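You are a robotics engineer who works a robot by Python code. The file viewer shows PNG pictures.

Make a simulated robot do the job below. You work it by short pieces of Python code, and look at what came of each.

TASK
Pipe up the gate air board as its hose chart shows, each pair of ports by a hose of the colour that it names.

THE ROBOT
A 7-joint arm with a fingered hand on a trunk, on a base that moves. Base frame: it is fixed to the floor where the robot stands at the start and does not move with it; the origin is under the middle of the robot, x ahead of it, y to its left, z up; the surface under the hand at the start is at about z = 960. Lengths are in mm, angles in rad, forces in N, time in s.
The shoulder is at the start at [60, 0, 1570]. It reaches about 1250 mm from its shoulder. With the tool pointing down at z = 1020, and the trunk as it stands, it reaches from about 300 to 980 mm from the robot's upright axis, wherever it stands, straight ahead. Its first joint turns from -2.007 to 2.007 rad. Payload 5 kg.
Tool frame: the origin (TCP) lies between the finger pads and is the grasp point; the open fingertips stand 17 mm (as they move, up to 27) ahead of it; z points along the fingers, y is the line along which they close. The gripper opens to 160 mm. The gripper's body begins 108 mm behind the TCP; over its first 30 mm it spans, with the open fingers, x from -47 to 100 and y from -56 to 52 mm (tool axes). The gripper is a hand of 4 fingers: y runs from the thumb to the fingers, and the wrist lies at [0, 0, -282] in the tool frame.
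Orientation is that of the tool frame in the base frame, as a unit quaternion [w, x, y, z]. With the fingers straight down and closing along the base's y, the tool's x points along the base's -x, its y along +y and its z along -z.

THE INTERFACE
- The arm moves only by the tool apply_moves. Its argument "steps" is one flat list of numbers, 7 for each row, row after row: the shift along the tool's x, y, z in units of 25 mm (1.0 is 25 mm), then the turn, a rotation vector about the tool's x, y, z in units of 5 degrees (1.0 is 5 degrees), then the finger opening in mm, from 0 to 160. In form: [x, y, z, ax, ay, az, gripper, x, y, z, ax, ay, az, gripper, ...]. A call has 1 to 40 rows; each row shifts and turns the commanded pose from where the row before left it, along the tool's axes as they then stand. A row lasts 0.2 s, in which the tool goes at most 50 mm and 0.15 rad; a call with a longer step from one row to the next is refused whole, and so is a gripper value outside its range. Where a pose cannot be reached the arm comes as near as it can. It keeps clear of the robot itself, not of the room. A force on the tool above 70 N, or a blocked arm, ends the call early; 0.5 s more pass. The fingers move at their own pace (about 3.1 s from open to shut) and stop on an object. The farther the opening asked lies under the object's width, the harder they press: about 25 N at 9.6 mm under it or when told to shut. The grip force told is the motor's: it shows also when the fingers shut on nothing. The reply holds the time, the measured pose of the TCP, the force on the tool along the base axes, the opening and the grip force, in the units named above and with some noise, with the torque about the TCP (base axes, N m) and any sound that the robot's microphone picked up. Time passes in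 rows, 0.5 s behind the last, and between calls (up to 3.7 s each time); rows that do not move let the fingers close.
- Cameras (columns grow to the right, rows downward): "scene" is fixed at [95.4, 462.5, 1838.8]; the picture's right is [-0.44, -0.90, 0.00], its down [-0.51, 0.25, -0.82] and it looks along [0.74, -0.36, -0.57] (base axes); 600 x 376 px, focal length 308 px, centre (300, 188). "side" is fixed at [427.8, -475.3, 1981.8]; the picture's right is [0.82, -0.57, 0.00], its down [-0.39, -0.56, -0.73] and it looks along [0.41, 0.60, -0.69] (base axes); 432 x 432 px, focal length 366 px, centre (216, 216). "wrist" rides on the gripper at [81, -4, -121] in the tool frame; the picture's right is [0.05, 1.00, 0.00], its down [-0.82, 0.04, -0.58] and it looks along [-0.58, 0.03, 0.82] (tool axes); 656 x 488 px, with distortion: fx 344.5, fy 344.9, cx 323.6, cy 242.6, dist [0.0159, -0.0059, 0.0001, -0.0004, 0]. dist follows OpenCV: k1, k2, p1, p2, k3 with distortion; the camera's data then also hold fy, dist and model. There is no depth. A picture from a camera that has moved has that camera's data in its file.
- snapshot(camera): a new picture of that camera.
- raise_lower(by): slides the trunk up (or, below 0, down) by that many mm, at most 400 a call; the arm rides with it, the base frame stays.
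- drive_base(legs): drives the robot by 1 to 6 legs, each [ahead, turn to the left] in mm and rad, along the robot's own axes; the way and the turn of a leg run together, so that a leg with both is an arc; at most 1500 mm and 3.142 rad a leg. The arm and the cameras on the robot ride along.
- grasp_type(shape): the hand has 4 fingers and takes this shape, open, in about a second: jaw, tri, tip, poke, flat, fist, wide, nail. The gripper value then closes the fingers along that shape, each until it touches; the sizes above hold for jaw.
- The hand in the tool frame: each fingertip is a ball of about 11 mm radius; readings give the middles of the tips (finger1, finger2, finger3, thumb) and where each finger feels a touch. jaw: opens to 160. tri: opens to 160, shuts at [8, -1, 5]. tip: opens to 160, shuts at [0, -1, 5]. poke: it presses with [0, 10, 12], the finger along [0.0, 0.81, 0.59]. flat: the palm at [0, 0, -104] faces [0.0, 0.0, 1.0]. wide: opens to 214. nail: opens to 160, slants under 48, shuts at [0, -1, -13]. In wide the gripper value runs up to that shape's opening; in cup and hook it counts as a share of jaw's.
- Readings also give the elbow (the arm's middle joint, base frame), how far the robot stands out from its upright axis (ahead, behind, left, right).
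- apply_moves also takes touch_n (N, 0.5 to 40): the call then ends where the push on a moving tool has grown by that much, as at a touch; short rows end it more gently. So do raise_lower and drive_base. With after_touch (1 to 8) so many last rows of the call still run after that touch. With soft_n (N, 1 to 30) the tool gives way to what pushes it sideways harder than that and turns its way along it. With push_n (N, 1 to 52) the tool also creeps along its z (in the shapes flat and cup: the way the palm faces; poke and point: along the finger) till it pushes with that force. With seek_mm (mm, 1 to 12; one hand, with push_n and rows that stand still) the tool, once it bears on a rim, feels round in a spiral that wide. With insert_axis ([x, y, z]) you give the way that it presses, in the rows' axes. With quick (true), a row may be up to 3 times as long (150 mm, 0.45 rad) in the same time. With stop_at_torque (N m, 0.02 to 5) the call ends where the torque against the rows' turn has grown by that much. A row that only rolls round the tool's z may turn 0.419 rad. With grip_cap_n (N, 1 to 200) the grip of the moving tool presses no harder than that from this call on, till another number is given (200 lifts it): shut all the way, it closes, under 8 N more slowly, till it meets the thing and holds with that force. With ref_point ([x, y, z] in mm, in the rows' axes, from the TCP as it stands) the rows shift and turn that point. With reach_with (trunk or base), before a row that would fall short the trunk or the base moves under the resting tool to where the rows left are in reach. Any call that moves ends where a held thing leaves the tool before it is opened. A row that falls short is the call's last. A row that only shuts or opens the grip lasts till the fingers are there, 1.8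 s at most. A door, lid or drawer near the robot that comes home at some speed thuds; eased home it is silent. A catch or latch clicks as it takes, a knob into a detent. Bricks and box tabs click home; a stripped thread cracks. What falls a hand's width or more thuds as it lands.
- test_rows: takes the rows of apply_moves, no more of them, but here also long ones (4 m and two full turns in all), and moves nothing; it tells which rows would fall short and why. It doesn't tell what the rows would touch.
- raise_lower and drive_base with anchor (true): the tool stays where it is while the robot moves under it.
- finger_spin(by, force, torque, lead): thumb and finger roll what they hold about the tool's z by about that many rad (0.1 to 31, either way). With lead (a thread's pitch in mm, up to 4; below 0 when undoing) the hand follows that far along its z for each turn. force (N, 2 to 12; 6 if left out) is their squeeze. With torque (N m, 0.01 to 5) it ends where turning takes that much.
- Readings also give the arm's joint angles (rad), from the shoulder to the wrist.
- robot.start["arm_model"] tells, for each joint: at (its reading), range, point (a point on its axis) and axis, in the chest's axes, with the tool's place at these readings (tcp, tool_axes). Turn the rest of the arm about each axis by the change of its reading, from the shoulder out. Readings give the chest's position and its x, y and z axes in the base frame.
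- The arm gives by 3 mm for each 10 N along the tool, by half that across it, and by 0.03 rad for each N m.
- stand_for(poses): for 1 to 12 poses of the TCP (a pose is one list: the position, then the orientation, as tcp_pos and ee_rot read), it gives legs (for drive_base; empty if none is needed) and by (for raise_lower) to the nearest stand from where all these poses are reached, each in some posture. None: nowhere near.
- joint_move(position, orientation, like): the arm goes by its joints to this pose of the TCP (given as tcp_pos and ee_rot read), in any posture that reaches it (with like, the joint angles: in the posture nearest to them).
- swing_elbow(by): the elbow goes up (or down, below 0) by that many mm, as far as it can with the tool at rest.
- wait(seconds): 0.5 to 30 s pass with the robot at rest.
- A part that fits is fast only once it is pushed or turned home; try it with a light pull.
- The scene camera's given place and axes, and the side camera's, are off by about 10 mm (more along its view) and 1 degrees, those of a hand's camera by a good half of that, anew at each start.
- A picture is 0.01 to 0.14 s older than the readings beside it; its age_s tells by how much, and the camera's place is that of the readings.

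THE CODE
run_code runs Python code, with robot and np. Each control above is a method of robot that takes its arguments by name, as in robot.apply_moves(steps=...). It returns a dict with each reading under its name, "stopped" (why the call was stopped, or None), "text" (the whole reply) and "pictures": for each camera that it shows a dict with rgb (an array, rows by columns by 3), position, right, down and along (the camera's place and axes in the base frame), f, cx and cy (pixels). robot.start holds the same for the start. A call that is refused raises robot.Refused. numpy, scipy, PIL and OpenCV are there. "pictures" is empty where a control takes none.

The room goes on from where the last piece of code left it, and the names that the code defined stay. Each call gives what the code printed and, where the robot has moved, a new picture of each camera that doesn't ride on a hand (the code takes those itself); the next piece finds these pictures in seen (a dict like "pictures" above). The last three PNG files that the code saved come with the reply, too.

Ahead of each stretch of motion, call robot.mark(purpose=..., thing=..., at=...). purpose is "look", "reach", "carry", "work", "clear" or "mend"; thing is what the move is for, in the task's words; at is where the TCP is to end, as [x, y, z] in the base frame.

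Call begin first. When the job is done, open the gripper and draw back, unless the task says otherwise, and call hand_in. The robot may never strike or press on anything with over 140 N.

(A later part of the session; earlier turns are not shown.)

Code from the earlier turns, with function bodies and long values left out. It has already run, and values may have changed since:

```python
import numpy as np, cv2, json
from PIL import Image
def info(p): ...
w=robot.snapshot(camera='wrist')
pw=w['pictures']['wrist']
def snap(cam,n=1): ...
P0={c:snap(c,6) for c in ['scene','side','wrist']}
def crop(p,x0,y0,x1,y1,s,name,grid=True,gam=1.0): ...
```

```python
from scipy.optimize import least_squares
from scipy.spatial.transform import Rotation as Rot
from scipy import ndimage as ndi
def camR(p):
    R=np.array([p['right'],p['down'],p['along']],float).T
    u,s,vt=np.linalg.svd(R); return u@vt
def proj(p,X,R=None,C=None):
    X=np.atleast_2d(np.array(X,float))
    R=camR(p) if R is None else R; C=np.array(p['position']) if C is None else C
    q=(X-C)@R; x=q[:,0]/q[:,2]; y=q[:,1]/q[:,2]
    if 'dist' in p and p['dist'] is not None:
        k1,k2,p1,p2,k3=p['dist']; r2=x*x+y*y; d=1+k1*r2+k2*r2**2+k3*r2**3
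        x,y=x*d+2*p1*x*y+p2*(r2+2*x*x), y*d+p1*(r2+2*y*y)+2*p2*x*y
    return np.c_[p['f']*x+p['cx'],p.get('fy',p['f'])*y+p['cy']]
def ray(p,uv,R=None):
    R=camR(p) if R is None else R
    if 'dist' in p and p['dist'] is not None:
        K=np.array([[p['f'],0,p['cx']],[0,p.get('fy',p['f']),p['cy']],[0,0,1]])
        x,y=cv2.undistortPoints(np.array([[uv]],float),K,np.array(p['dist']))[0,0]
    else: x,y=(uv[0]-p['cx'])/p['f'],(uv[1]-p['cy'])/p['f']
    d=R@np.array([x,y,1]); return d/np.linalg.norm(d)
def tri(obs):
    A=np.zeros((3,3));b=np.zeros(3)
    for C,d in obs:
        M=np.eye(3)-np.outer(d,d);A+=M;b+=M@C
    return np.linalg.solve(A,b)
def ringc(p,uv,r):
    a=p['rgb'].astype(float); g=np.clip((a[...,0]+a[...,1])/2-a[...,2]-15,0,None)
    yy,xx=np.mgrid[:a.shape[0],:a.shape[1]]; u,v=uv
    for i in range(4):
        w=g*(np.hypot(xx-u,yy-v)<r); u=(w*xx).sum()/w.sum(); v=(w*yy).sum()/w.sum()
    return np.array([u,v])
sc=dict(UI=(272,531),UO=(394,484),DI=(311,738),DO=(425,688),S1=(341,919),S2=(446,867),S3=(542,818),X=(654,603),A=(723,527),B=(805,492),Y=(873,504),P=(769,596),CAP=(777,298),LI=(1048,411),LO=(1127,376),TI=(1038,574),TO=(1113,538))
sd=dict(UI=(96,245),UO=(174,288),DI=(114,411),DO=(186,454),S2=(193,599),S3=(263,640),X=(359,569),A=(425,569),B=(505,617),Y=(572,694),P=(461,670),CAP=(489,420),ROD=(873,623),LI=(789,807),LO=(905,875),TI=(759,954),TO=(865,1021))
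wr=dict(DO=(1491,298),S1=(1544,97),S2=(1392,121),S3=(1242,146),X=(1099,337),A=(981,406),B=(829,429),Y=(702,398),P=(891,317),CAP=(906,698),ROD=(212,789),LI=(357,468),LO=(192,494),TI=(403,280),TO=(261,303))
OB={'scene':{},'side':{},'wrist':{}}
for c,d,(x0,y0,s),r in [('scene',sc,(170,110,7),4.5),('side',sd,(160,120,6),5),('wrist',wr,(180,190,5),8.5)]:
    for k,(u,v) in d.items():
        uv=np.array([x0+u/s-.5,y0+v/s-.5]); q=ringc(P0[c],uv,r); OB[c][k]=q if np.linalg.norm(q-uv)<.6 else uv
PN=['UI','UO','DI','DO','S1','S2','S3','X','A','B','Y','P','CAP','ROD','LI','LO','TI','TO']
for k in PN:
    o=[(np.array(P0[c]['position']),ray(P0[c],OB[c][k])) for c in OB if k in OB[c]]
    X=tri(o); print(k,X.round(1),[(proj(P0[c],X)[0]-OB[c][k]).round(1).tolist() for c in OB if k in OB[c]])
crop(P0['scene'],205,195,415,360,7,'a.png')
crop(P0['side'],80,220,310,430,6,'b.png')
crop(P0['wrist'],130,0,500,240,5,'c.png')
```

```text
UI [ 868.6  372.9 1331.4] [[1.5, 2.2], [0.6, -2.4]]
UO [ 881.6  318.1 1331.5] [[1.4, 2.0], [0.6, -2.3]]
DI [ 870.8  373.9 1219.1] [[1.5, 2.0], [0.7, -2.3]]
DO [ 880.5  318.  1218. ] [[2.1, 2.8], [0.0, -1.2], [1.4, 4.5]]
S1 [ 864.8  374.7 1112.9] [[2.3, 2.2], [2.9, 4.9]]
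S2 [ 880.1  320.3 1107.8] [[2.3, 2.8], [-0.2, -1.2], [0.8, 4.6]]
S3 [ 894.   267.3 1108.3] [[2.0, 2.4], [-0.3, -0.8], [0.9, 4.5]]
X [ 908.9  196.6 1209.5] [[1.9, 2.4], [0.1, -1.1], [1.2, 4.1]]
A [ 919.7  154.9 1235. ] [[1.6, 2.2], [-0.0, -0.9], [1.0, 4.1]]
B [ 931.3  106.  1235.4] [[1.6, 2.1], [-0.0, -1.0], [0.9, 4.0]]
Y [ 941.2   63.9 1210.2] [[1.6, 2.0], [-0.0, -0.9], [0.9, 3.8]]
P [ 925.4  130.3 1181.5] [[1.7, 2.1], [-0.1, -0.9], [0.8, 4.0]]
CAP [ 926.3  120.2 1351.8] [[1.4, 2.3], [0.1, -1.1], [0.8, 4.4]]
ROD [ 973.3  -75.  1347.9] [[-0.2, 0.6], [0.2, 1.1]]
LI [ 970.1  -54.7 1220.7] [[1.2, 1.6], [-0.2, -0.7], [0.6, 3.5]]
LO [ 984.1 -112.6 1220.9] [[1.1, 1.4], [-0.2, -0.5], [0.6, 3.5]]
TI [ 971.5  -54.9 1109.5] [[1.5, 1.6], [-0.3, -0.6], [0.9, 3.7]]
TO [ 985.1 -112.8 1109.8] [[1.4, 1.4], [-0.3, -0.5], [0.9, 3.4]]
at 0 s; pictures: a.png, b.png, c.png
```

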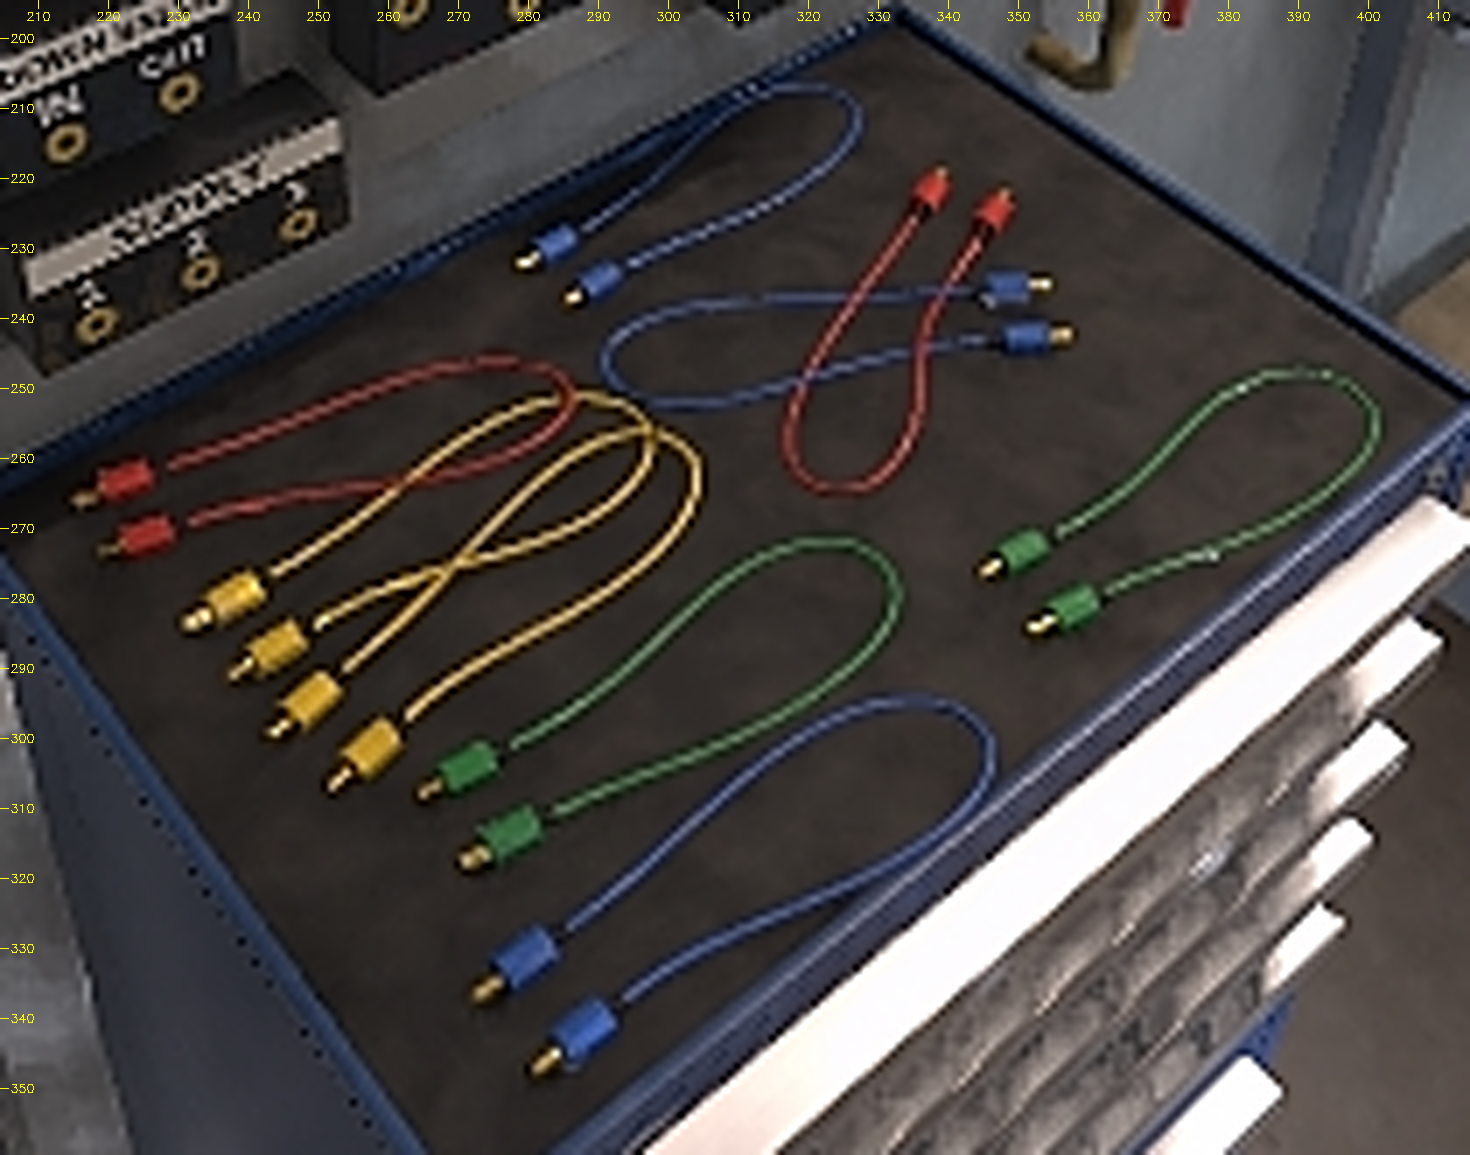

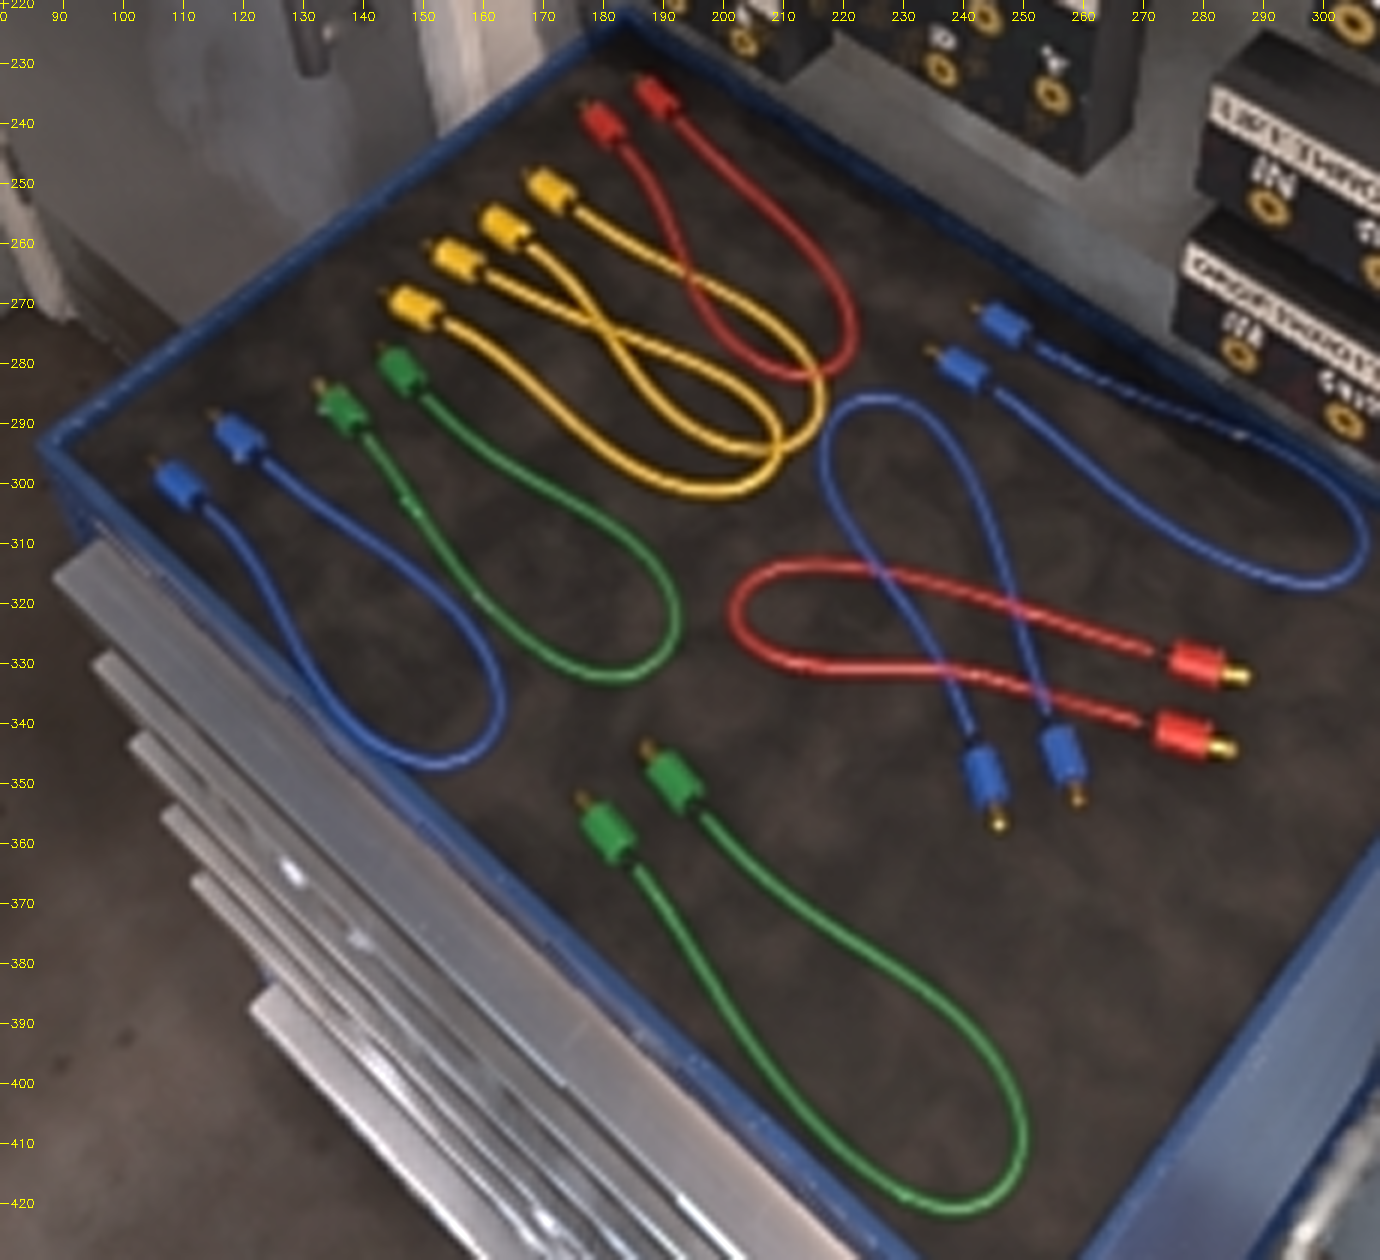

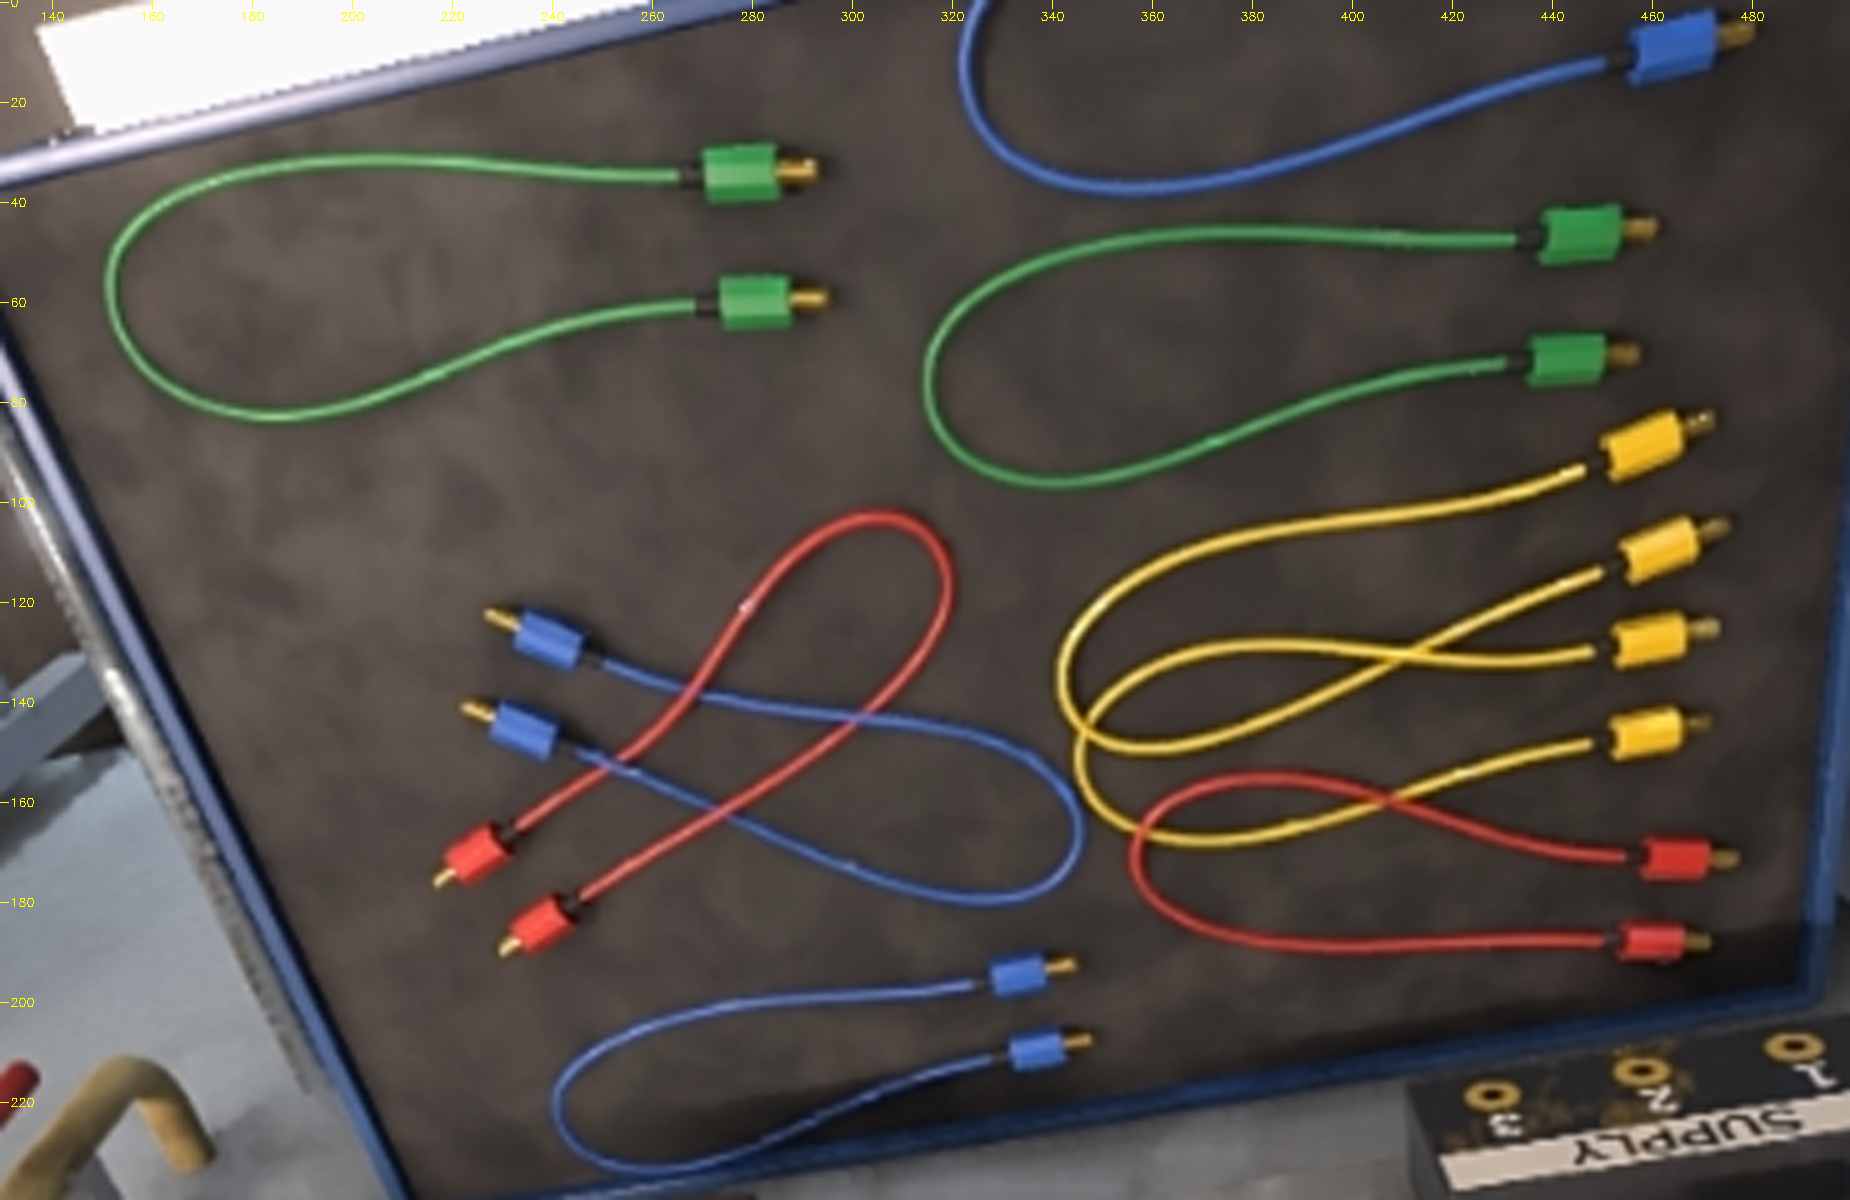

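```python
sc2=dict(R1a=(124,481),R1b=(145,536),Y1a=(235,595),Y1b=(276,646),Y2a=(311,699),Y2b=(371,747),G1a=(468,766),G1b=(511,831),B1a=(525,958),B1b=(585,1029),B2a=(557,243),B2b=(600,280),R2a=(932,189),R2b=(995,211),B3a=(1007,286),B3b=(1025,338),G2a=(1022,550),G2b=(1074,606))
sd2=dict(R1a=(657,96),R1b=(603,123),Y1a=(552,189),Y1b=(506,226),Y2a=(458,260),Y2b=(415,306),G1a=(402,371),G1b=(342,411),B1a=(238,437),B1b=(179,484),B2a=(1004,324),B2b=(963,369),R2a=(1196,665),R2b=(1183,735),B3a=(1063,755),B3b=(986,775),G2a=(673,777),G2b=(608,832))
wr2=dict(R1a=(1651,942),R1b=(1675,859),Y1a=(1646,731),Y1b=(1650,639),Y2a=(1659,549),Y2b=(1642,446),G1a=(1567,359),G1b=(1581,234),B1a=(1673,46),B2a=(1036,1051),B2b=(1017,974),R2a=(540,923),R2b=(476,853),B3a=(524,729),B3b=(549,640),G2a=(755,302),G2b=(740,173))
for c,d,(x0,y0,s) in [('scene',sc2,(205,195,7)),('side',sd2,(80,220,6)),('wrist',wr2,(130,0,5))]:
    for k,(u,v) in d.items(): OB[c][k]=np.array([x0+u/s-.5,y0+v/s-.5])
GN=list(sc2); names=PN+GN
X0=np.array([tri([(np.array(P0[c]['position']),ray(P0[c],OB[c][k])) for c in OB if k in OB[c]]) for k in names])
cams=['scene','side','wrist']
def res(x):
    r=[];X=x[21:].reshape(-1,3)
    for i,c in enumerate(cams):
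        dr=x[6*i:6*i+3];dt=x[6*i+3:6*i+6]
        R=Rot.from_rotvec(dr).as_matrix()@camR(P0[c]);C=np.array(P0[c]['position'])+dt
        idx=[j for j,k in enumerate(names) if k in OB[c]]
        r+=list(((proj(P0[c],X[idx],R,C)-np.array([OB[c][names[j]] for j in idx]))/.25).ravel())
        s=.55 if c=='wrist' else 1
        r+=list(dr/(.011*s))+list(dt/(7*s))
    th,d,zt=x[18:21]
    r+=list((X[:18,0]*np.cos(th)+X[:18,1]*np.sin(th)-d)/.5)
    r+=list((X[18:,2]-zt)/.7)
    return np.array(r)
s=least_squares(res,np.r_[np.zeros(18),.23,930,968,X0.ravel()],x_scale='jac')
x=s.x;print(s.cost,np.round(x[:18].reshape(3,6),4),x[18:21])
XX=dict(zip(names,x[21:].reshape(-1,3)))
th=x[18]; Nn=np.array([np.cos(th),np.sin(th),0]); Tt=np.array([-np.sin(th),np.cos(th),0])
for k in names: print(k,XX[k].round(1),'  n,t:',(XX[k]@Nn).round(1),(XX[k]@Tt).round(1))
CAL={c:(Rot.from_rotvec(x[6*i:6*i+3]).as_matrix()@camR(P0[c]),np.array(P0[c]['position'])+x[6*i+3:6*i+6]) for i,c in enumerate(cams)}
```

```text
26.593690704710806 [[-8.1000e-03  1.5800e-02  4.9000e-03  2.7012e+00 -2.0083e+00 -1.8408e+00]
 [ 5.1000e-03  8.2000e-03 -1.2000e-03  1.7806e+00 -2.8086e+00  3.0456e+00]
 [ 5.8000e-03 -6.0000e-03 -2.0000e-03 -1.3555e+00  1.4572e+00 -3.6440e-01]] [2.41150950e-01 9.27758803e+02 9.71803870e+02]
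UI [ 863.5  373.6 1326.8]   n,t: 927.7 156.5
UO [ 876.9  319.  1326.7]   n,t: 927.7 100.3
DI [ 863.5  373.9 1215.6]   n,t: 927.8 156.9
DO [ 877.   319.4 1216.1]   n,t: 927.9 100.7
S1 [ 862.9  375.8 1106.2]   n,t: 927.7 158.9
S2 [ 876.   322.3 1105.7]   n,t: 927.6 103.7
S3 [ 889.4  268.9 1106.5]   n,t: 927.9 48.8
X [ 906.5  198.4 1206.2]   n,t: 927.6 -23.8
A [ 917.   156.6 1232. ]   n,t: 927.9 -66.9
B [ 929.   107.6 1231.9]   n,t: 927.8 -117.3
Y [ 939.2   65.6 1206.1]   n,t: 927.7 -160.6
P [ 922.8  132.3 1177.9]   n,t: 927.7 -91.9
CAP [ 925.3  122.  1347.9]   n,t: 927.7 -102.5
ROD [ 973.4  -73.3 1347.4]   n,t: 927.8 -303.6
LI [ 968.5  -53.3 1216.1]   n,t: 927.8 -283.1
LO [ 982.8 -111.5 1216.1]   n,t: 927.7 -342.9
TI [ 968.6  -53.4 1105.2]   n,t: 927.9 -283.2
TO [ 982.8 -111.5 1105.1]   n,t: 927.7 -343.0
R1a [887.4 374.  971.4]   n,t: 951.0 151.3
R1b [847.8 373.3 971.5]   n,t: 912.4 160.1
Y1a [792.9 344.3 971.9]   n,t: 852.2 145.0
Y1b [755.8 335.3 971.9]   n,t: 814.0 145.1
Y2a [721.3 329.2 971.7]   n,t: 779.0 147.4
Y2b [685.  312.4 971.8]   n,t: 739.8 139.8
G1a [657.3 276.5 971.7]   n,t: 704.3 111.5
G1b [618.  271.3 972. ]   n,t: 664.9 115.8
B1a [563.  288.  971.6]   n,t: 615.5 145.2
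B1b [524.1 278.1 972. ]   n,t: 575.4 144.9
B2a [954.9 104.4 972.2]   n,t: 952.2 -126.7
B2b [916.2  93.2 972. ]   n,t: 911.9 -128.3
R2a [ 901.  -118.3  972.1]   n,t: 846.7 -330.1
R2b [ 869.7 -142.6  971.9]   n,t: 810.5 -346.2
B3a [ 814.5 -116.5  971.5]   n,t: 763.1 -307.6
B3b [ 777.4 -102.9  971.3]   n,t: 730.3 -285.6
G2a [653.2 -17.9 972.2]   n,t: 630.0 -173.4
G2b [614.  -22.3 971.7]   n,t: 590.9 -168.3
at 0 s; pictures: none, as the robot has not moved
```

```python
robot.mark(purpose='reach',thing='red hose plug',at=[635.9,52.4,1544.1])
r=robot.grasp_type(shape='tip'); print(r['text'])
pw=snap('wrist',2); ps=snap('scene',2); pd=snap('side',2)
crop(pw,0,0,656,488,2,'a.png'); crop(ps,270,0,430,170,6,'b.png'); crop(pd,40,40,230,240,5,'c.png')
```

```text
time: 0.9
tcp_pos: [636.0, 52.3, 1544.1]
ee_rot: [0.0, -0.001, 1.0, 0.0]
ft_force: [0.2, -0.2, 0.2]
wrist_torque: [0.0, 0.02, 0.06]
width: 160.0
grasp_force: 0.0
shape: tip
fingertips: [[29.4, 117.3, -8.9], [0.4, 89.5, 6.8], [-29.6, 117.9, -9.0], [0.7, -93.1, 4.1]]
joint angles: [-0.148, 0.258, -0.068, 1.89, 0.021, 0.995, -1.499]
elbow: [228.3, 23.1, 2042.5]
trunk travel left (down, up): [-925.0, 65.0]
robot x, y, heading: [-3.7, -0.8, 0.003]
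stands out: [691.0, 310.0, 350.0, 350.0]
chest position: [0.4, 0.7, 1570.5]
chest axes: [[1.0, 0.0, -0.0001], [0.0, 1.0, -0.0001], [0.0001, 0.0001, 1.0]]
at 1 s; pictures: scene, side, a.png, b.png, c.png
```

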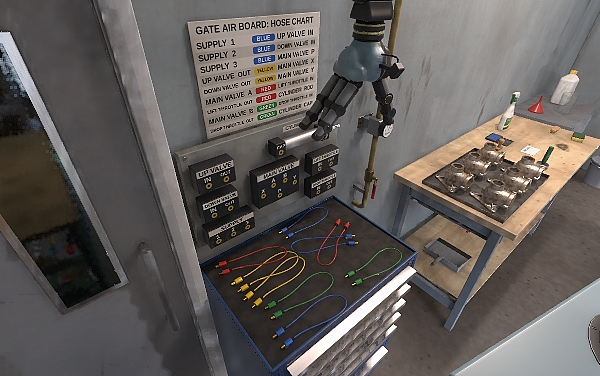

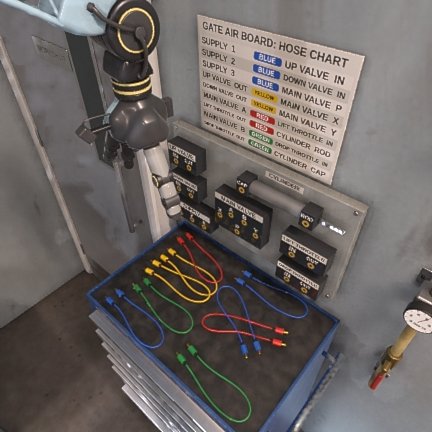

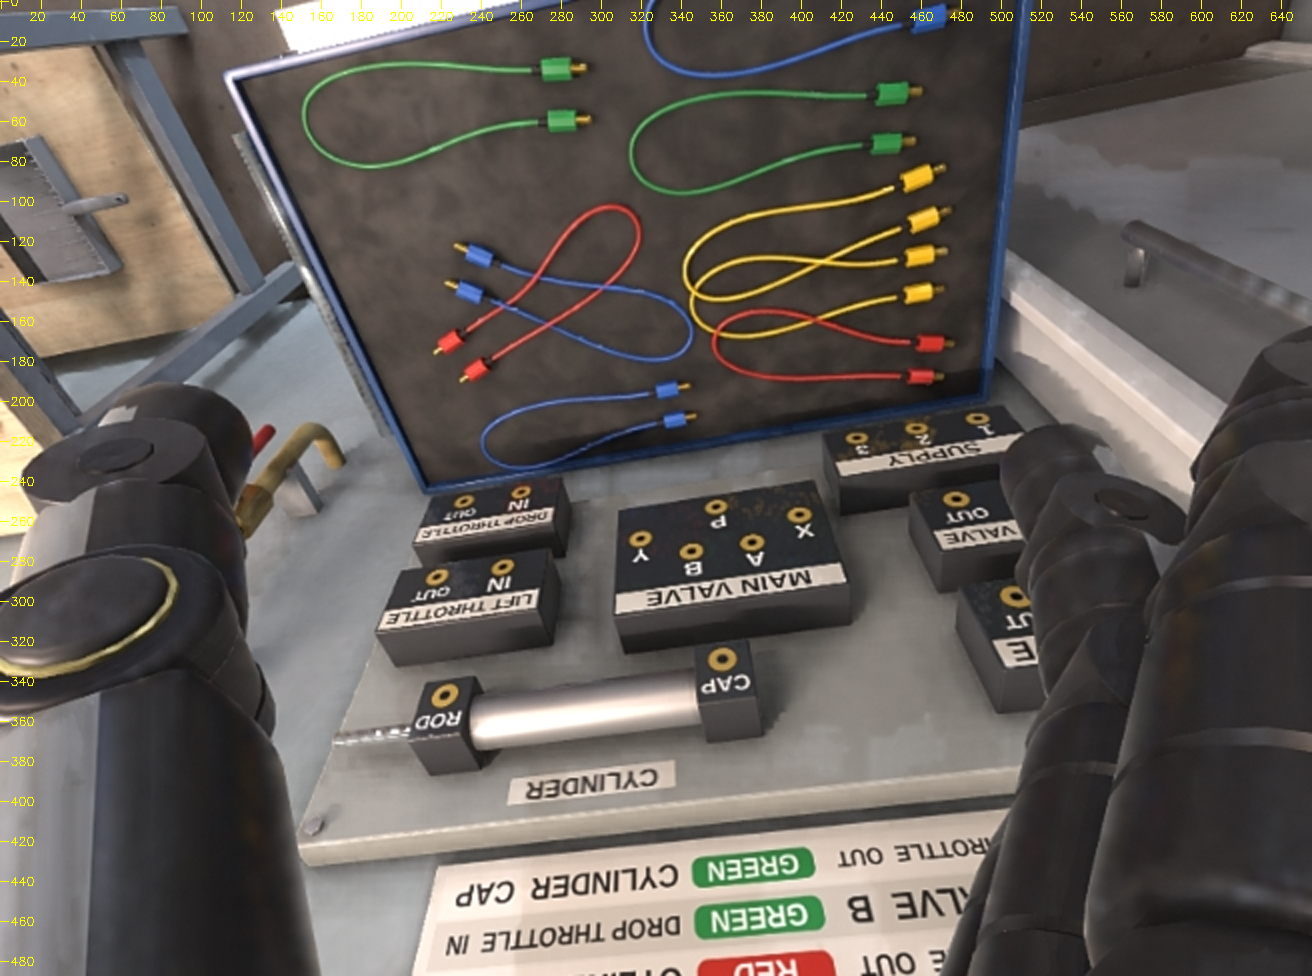

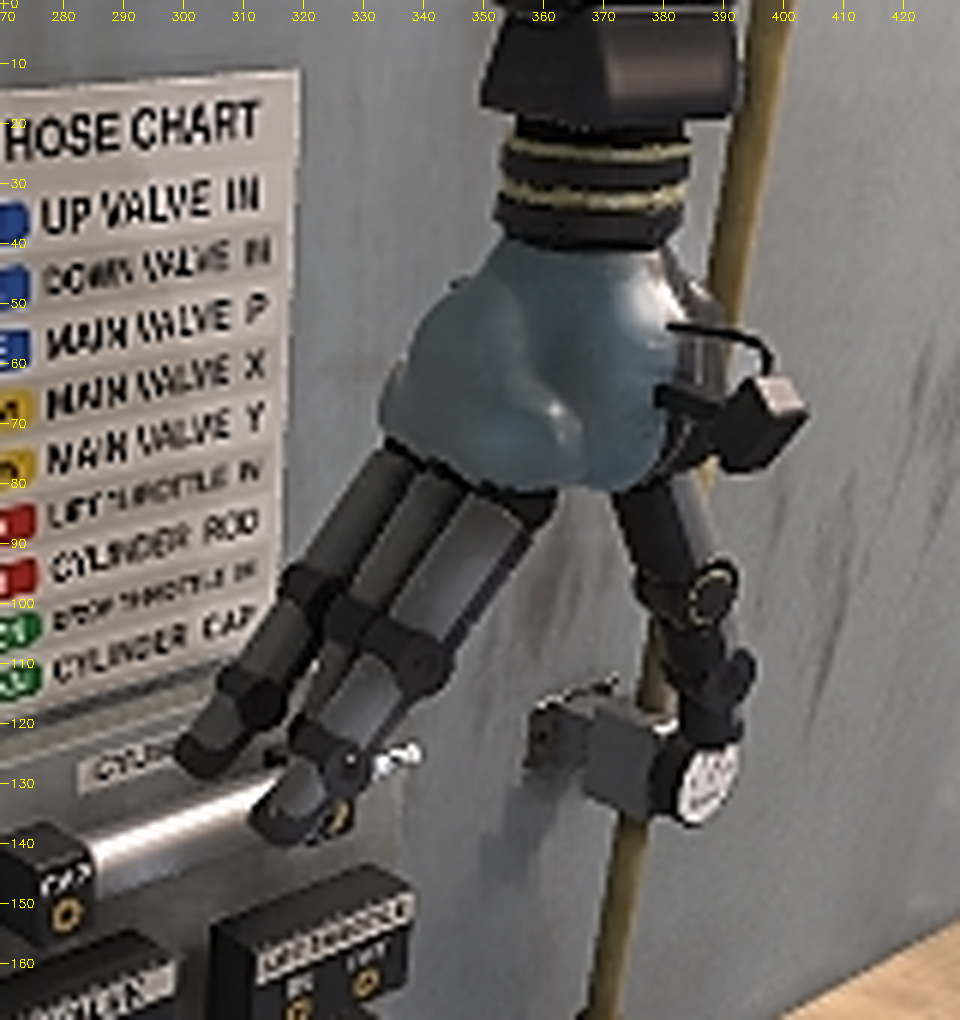

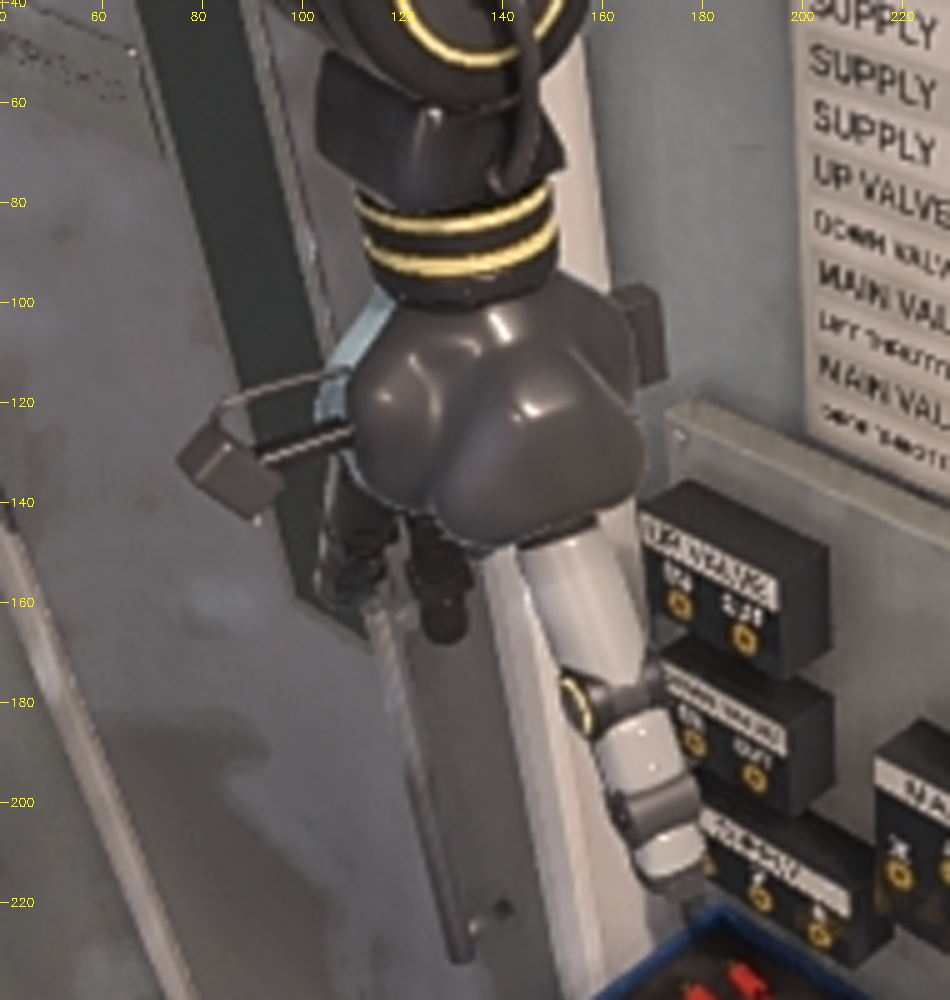

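```python
Zz=np.array([0,0,1.])
def W(n,t,z): return n*Nn+t*Tt+z*Zz
def B(X): X=np.array(X); return np.stack([X@Nn,X@Tt,X[...,2]],-1)
def rect(p,RC,plane,val,r1,r2,s,name=None,grid=50):
    # plane 'z': cols = -t, rows = -n ; plane 'n': cols=-t, rows=-z
    tt=np.arange(r1[1],r1[0],-1/s); vv=np.arange(r2[1],r2[0],-1/s)
    T,V=np.meshgrid(tt,vv)
    X=(V[...,None]*Nn+T[...,None]*Tt+val*Zz) if plane=='z' else (val*Nn+T[...,None]*Tt+V[...,None]*Zz)
    uv=proj(p,X.reshape(-1,3),*RC).reshape(T.shape+(2,)).astype(np.float32)
    bad=((X-RC[1])@RC[0][:,2])<20; uv[bad]=-10
    im=cv2.remap(p['rgb'],uv[...,0],uv[...,1],cv2.INTER_CUBIC)
    if grid:
        ov=im.copy()
        for t in np.arange(np.ceil(r1[0]/grid)*grid,r1[1],grid):
            c=int(round((r1[1]-t)*s)); cv2.line(ov,(c,0),(c,im.shape[0]),(255,255,255),1); cv2.putText(im,str(int(t)),(c+2,12),0,.45,(255,255,0),1)
        for v in np.arange(np.ceil(r2[0]/grid)*grid,r2[1],grid):
            c=int(round((r2[1]-v)*s)); cv2.line(ov,(0,c),(im.shape[1],c),(255,255,255),1); cv2.putText(im,str(int(v)),(2,c-2),0,.45,(255,255,0),1)
        im=cv2.addWeighted(im,.8,ov,.2,0)
    if name: Image.fromarray(im).save(name)
    return im
rect(P0['wrist'],CAL['wrist'],'z',971.8,(-480,260),(520,1030),2,'a.png')
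ia=rect(P0['scene'],CAL['scene'],'n',927.7,(-450,330),(1030,1450),1.6)
ib=rect(P0['side'],CAL['side'],'n',927.7,(-450,330),(1030,1450),1.6)
Image.fromarray(np.vstack([ia,ib])).save('b.png')
def triP(d): return B(tri([(CAL[c][1],ray(P0[c],uv,CAL[c][0])) for c,uv in d.items()])).round(1)
def f(x0,y0,s,u,v): return (x0+u/s-.5,y0+v/s-.5)
S=lambda u,v:f(170,110,7,u,v); D=lambda u,v:f(160,120,6,u,v); Wc=lambda u,v:f(180,190,5,u,v)
print('main back TL',triP({'scene':S(556,428),'side':D(385,382),'wrist':Wc(1229,610)}))
print('main back TR',triP({'scene':S(855,313),'side':D(676,540),'wrist':Wc(661,686)}))
print('main front TL',triP({'scene':S(607,459),'side':D(329,427),'wrist':Wc(1222,508)}))
print('board screw TL',triP({'scene':S(104,333),'side':D(97,44)}))
F=lambda u,v:(u/3-.5,v/3-.5)
print('chart TL',triP({'scene':F(562,68),'side':F(592,46)}),'chart TR',triP({'scene':F(960,36),'side':F(1094,167)}))
print('chart BR',triP({'side':F(989,552),'wrist':F(657,1301)}))
print('board TR',triP({'side':F(1100,628),'wrist':F(441,1275)}),triP({'side':F(1108,614),'wrist':F(466,1301)}))
print('tray BR',triP({'scene':F(999,588),'side':F(1018,963),'wrist':F(637,740)}))
print('tray FR',triP({'scene':F(1253,757),'wrist':F(339,110)}))
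print('tray FL',triP({'scene':F(818,1118),'side':F(260,882)}))
print('tray BL',triP({'side':F(551,666),'wrist':F(1482,602)}))
```

```text
main back TL [ 971.1   -2.9 1292.8]
main back TR [ 970.2 -182.2 1292.9]
main front TL [ 927.    -4.4 1294.3]
board screw TL [ 972.   191.3 1411.8]
chart TL [ 998.6  107.2 1731.4] chart TR [ 999.5 -314.4 1732.7]
chart BR [ 996.1 -312.2 1434.4]
board TR [ 982.4 -415.1 1420.7] [1002.4 -412.5 1421.7]
tray BR [ 998.3 -450.3  966.8]
tray FR [ 541.1 -450.1  965.8]
tray FL [540.3 226.6 968.3]
tray BL [1001.9  232.2  959.7]
at 1 s; pictures: a.png, b.png
```

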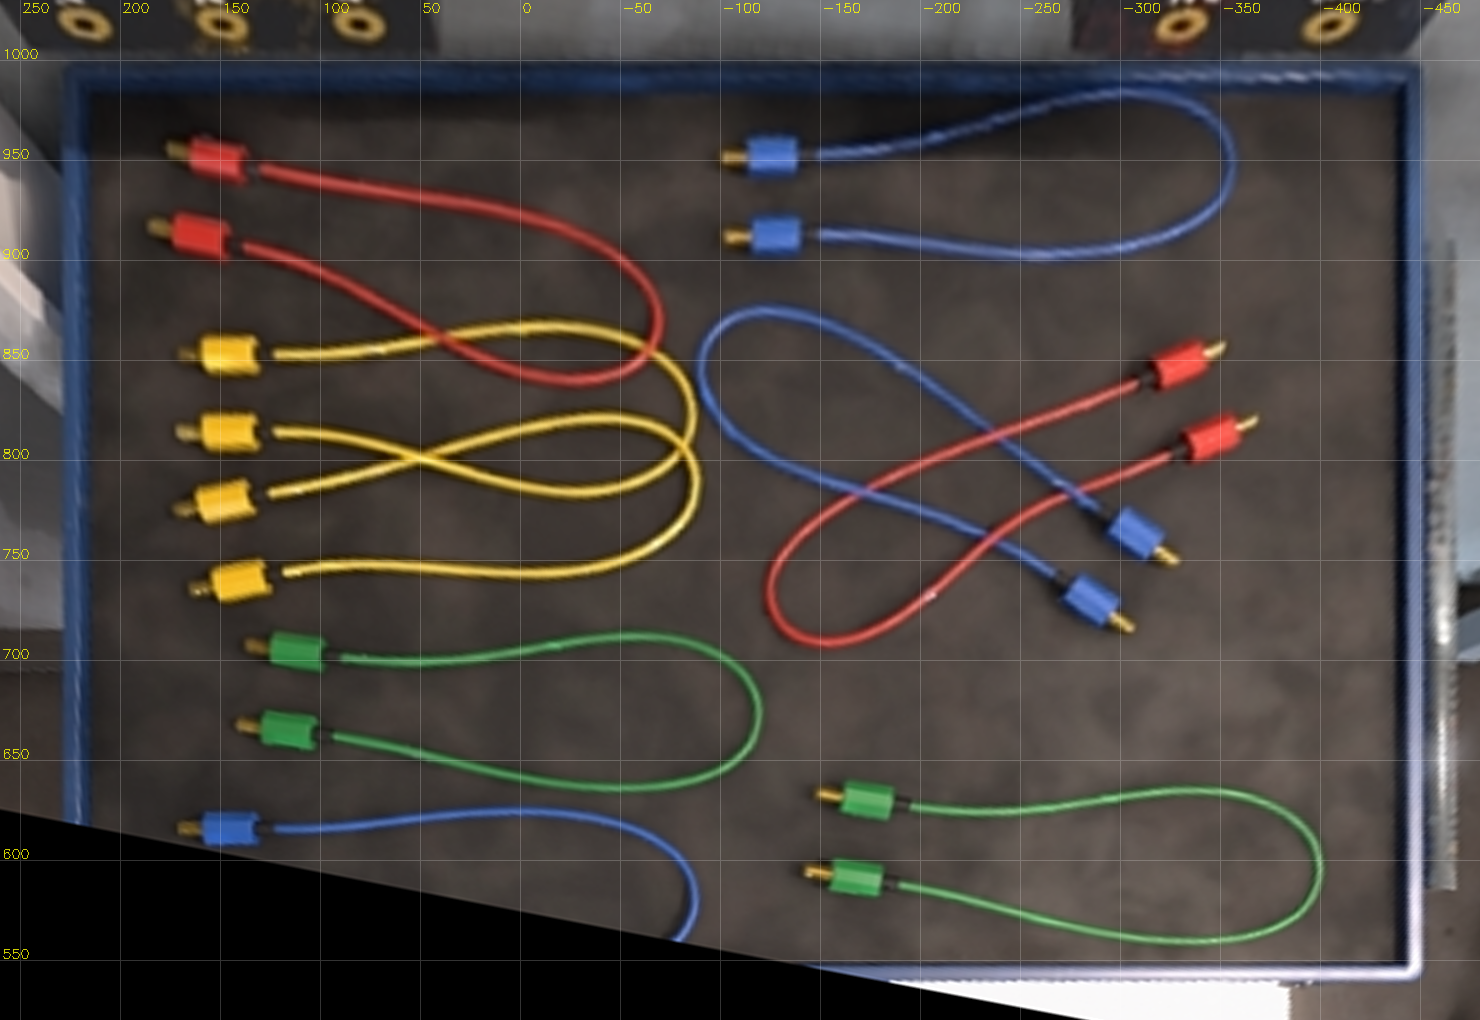

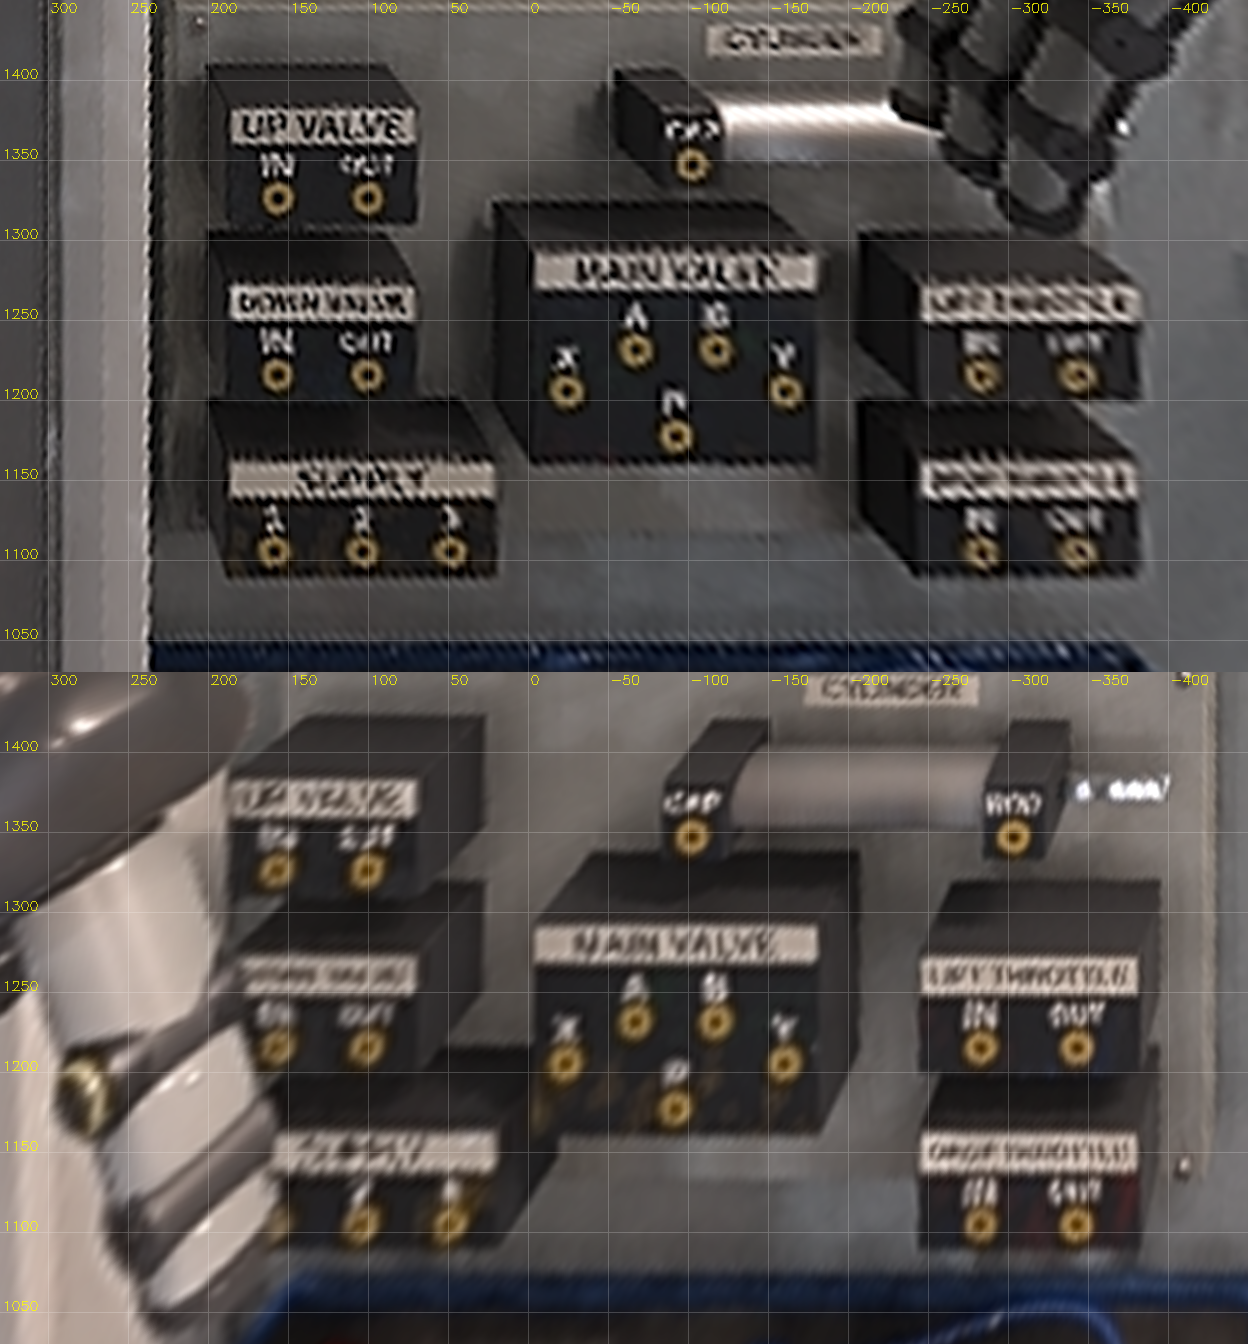

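```python
def azi(c,uv):
    d=ray(P0[c],uv,CAL[c][0]); C=B(CAL[c][1]); d=B(d)
    return [(n,round(C[1]+(n-C[0])*d[1]/d[0],0),round(C[2]+(n-C[0])*d[2]/d[0],0)) for n in (900,930,960,1000)]
for uv in [(383,0),(520,450),(660,1000),(340,60),(480,560),(290,40),(450,600)]: print('scene',uv,azi('scene',F(*uv)))
for uv in [(470,130),(490,280),(505,690),(450,200),(470,715),(440,560)]: print('side',uv,azi('side',F(*uv)))
for uv in [(1512,380),(1580,430),(1508,430),(1580,490),(1500,510),(1600,620)]: print('wrist',uv,azi('wrist',F(*uv)))
crop(P0['side'],110,10,210,260,5,'a.png'); crop(P0['wrist'],470,90,600,230,8,'b.png',gam=.8)
ims=[]
for k in ['G2a','G2b','G1a','Y2b','R2a','B3b']:
    n,t,z=B(XX[k]); ims.append(rect(P0['wrist'],CAL['wrist'],'z',971.8,(t-35,t+35),(n-25,n+25),8,grid=10))
h=min(i.shape[0] for i in ims);w=min(i.shape[1] for i in ims);ims=[i[:h,:w] for i in ims]
Image.fromarray(np.vstack([np.hstack(ims[:3]),np.hstack(ims[3:])])).save('c.png')
```

```text
scene (383, 0) [(900, np.float64(249.0), np.float64(1788.0)), (930, np.float64(241.0), np.float64(1786.0)), (960, np.float64(234.0), np.float64(1784.0)), (1000, np.float64(224.0), np.float64(1781.0))]
scene (520, 450) [(900, np.float64(236.0), np.float64(1481.0)), (930, np.float64(228.0), np.float64(1465.0)), (960, np.float64(220.0), np.float64(1450.0)), (1000, np.float64(209.0), np.float64(1429.0))]
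scene (660, 1000) [(900, np.float64(235.0), np.float64(673.0)), (930, np.float64(226.0), np.float64(623.0)), (960, np.float64(218.0), np.float64(573.0)), (1000, np.float64(207.0), np.float64(506.0))]
scene (340, 60) [(900, np.float64(282.0), np.float64(1758.0)), (930, np.float64(275.0), np.float64(1755.0)), (960, np.float64(269.0), np.float64(1752.0)), (1000, np.float64(261.0), np.float64(1747.0))]
scene (480, 560) [(900, np.float64(288.0), np.float64(1397.0)), (930, np.float64(282.0), np.float64(1378.0)), (960, np.float64(276.0), np.float64(1359.0)), (1000, np.float64(269.0), np.float64(1333.0))]
scene (290, 40) [(900, np.float64(304.0), np.float64(1770.0)), (930, np.float64(299.0), np.float64(1767.0)), (960, np.float64(294.0), np.float64(1764.0)), (1000, np.float64(287.0), np.float64(1760.0))]
scene (450, 600) [(900, np.float64(319.0), np.float64(1370.0)), (930, np.float64(315.0), np.float64(1350.0)), (960, np.float64(310.0), np.float64(1330.0)), (1000, np.float64(304.0), np.float64(1303.0))]
side (470, 130) [(900, np.float64(151.0), np.float64(1683.0)), (930, np.float64(187.0), np.float64(1668.0)), (960, np.float64(223.0), np.float64(1653.0)), (1000, np.float64(271.0), np.float64(1633.0))]
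side (490, 280) [(900, np.float64(148.0), np.float64(1559.0)), (930, np.float64(183.0), np.float64(1538.0)), (960, np.float64(219.0), np.float64(1516.0)), (1000, np.float64(267.0), np.float64(1488.0))]
side (505, 690) [(900, np.float64(209.0), np.float64(1006.0)), (930, np.float64(248.0), np.float64(956.0)), (960, np.float64(287.0), np.float64(907.0)), (1000, np.float64(339.0), np.float64(842.0))]
side (450, 200) [(900, np.float64(188.0), np.float64(1618.0)), (930, np.float64(226.0), np.float64(1600.0)), (960, np.float64(264.0), np.float64(1581.0)), (1000, np.float64(315.0), np.float64(1557.0))]
side (470, 715) [(900, np.float64(293.0), np.float64(901.0)), (930, np.float64(336.0), np.float64(847.0)), (960, np.float64(379.0), np.float64(793.0)), (1000, np.float64(437.0), np.float64(720.0))]
side (440, 560) [(900, np.float64(298.0), np.float64(1167.0)), (930, np.float64(341.0), np.float64(1126.0)), (960, np.float64(384.0), np.float64(1085.0)), (1000, np.float64(442.0), np.float64(1030.0))]
wrist (1512, 380) [(900, np.float64(312.0), np.float64(794.0)), (930, np.float64(346.0), np.float64(719.0)), (960, np.float64(380.0), np.float64(644.0)), (1000, np.float64(425.0), np.float64(545.0))]
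wrist (1580, 430) [(900, np.float64(311.0), np.float64(913.0)), (930, np.float64(345.0), np.float64(848.0)), (960, np.float64(379.0), np.float64(784.0)), (1000, np.float64(424.0), np.float64(698.0))]
wrist (1508, 430) [(900, np.float64(269.0), np.float64(890.0)), (930, np.float64(300.0), np.float64(823.0)), (960, np.float64(330.0), np.float64(757.0)), (1000, np.float64(370.0), np.float64(668.0))]
wrist (1580, 490) [(900, np.float64(269.0), np.float64(1005.0)), (930, np.float64(299.0), np.float64(949.0)), (960, np.float64(329.0), np.float64(892.0)), (1000, np.float64(369.0), np.float64(817.0))]
wrist (1500, 510) [(900, np.float64(214.0), np.float64(1014.0)), (930, np.float64(239.0), np.float64(958.0)), (960, np.float64(265.0), np.float64(902.0)), (1000, np.float64(299.0), np.float64(827.0))]
wrist (1600, 620) [(900, np.float64(208.0), np.float64(1160.0)), (930, np.float64(233.0), np.float64(1117.0)), (960, np.float64(258.0), np.float64(1074.0)), (1000, np.float64(291.0), np.float64(1016.0))]
at 1 s; pictures: a.png, b.png, c.png
```

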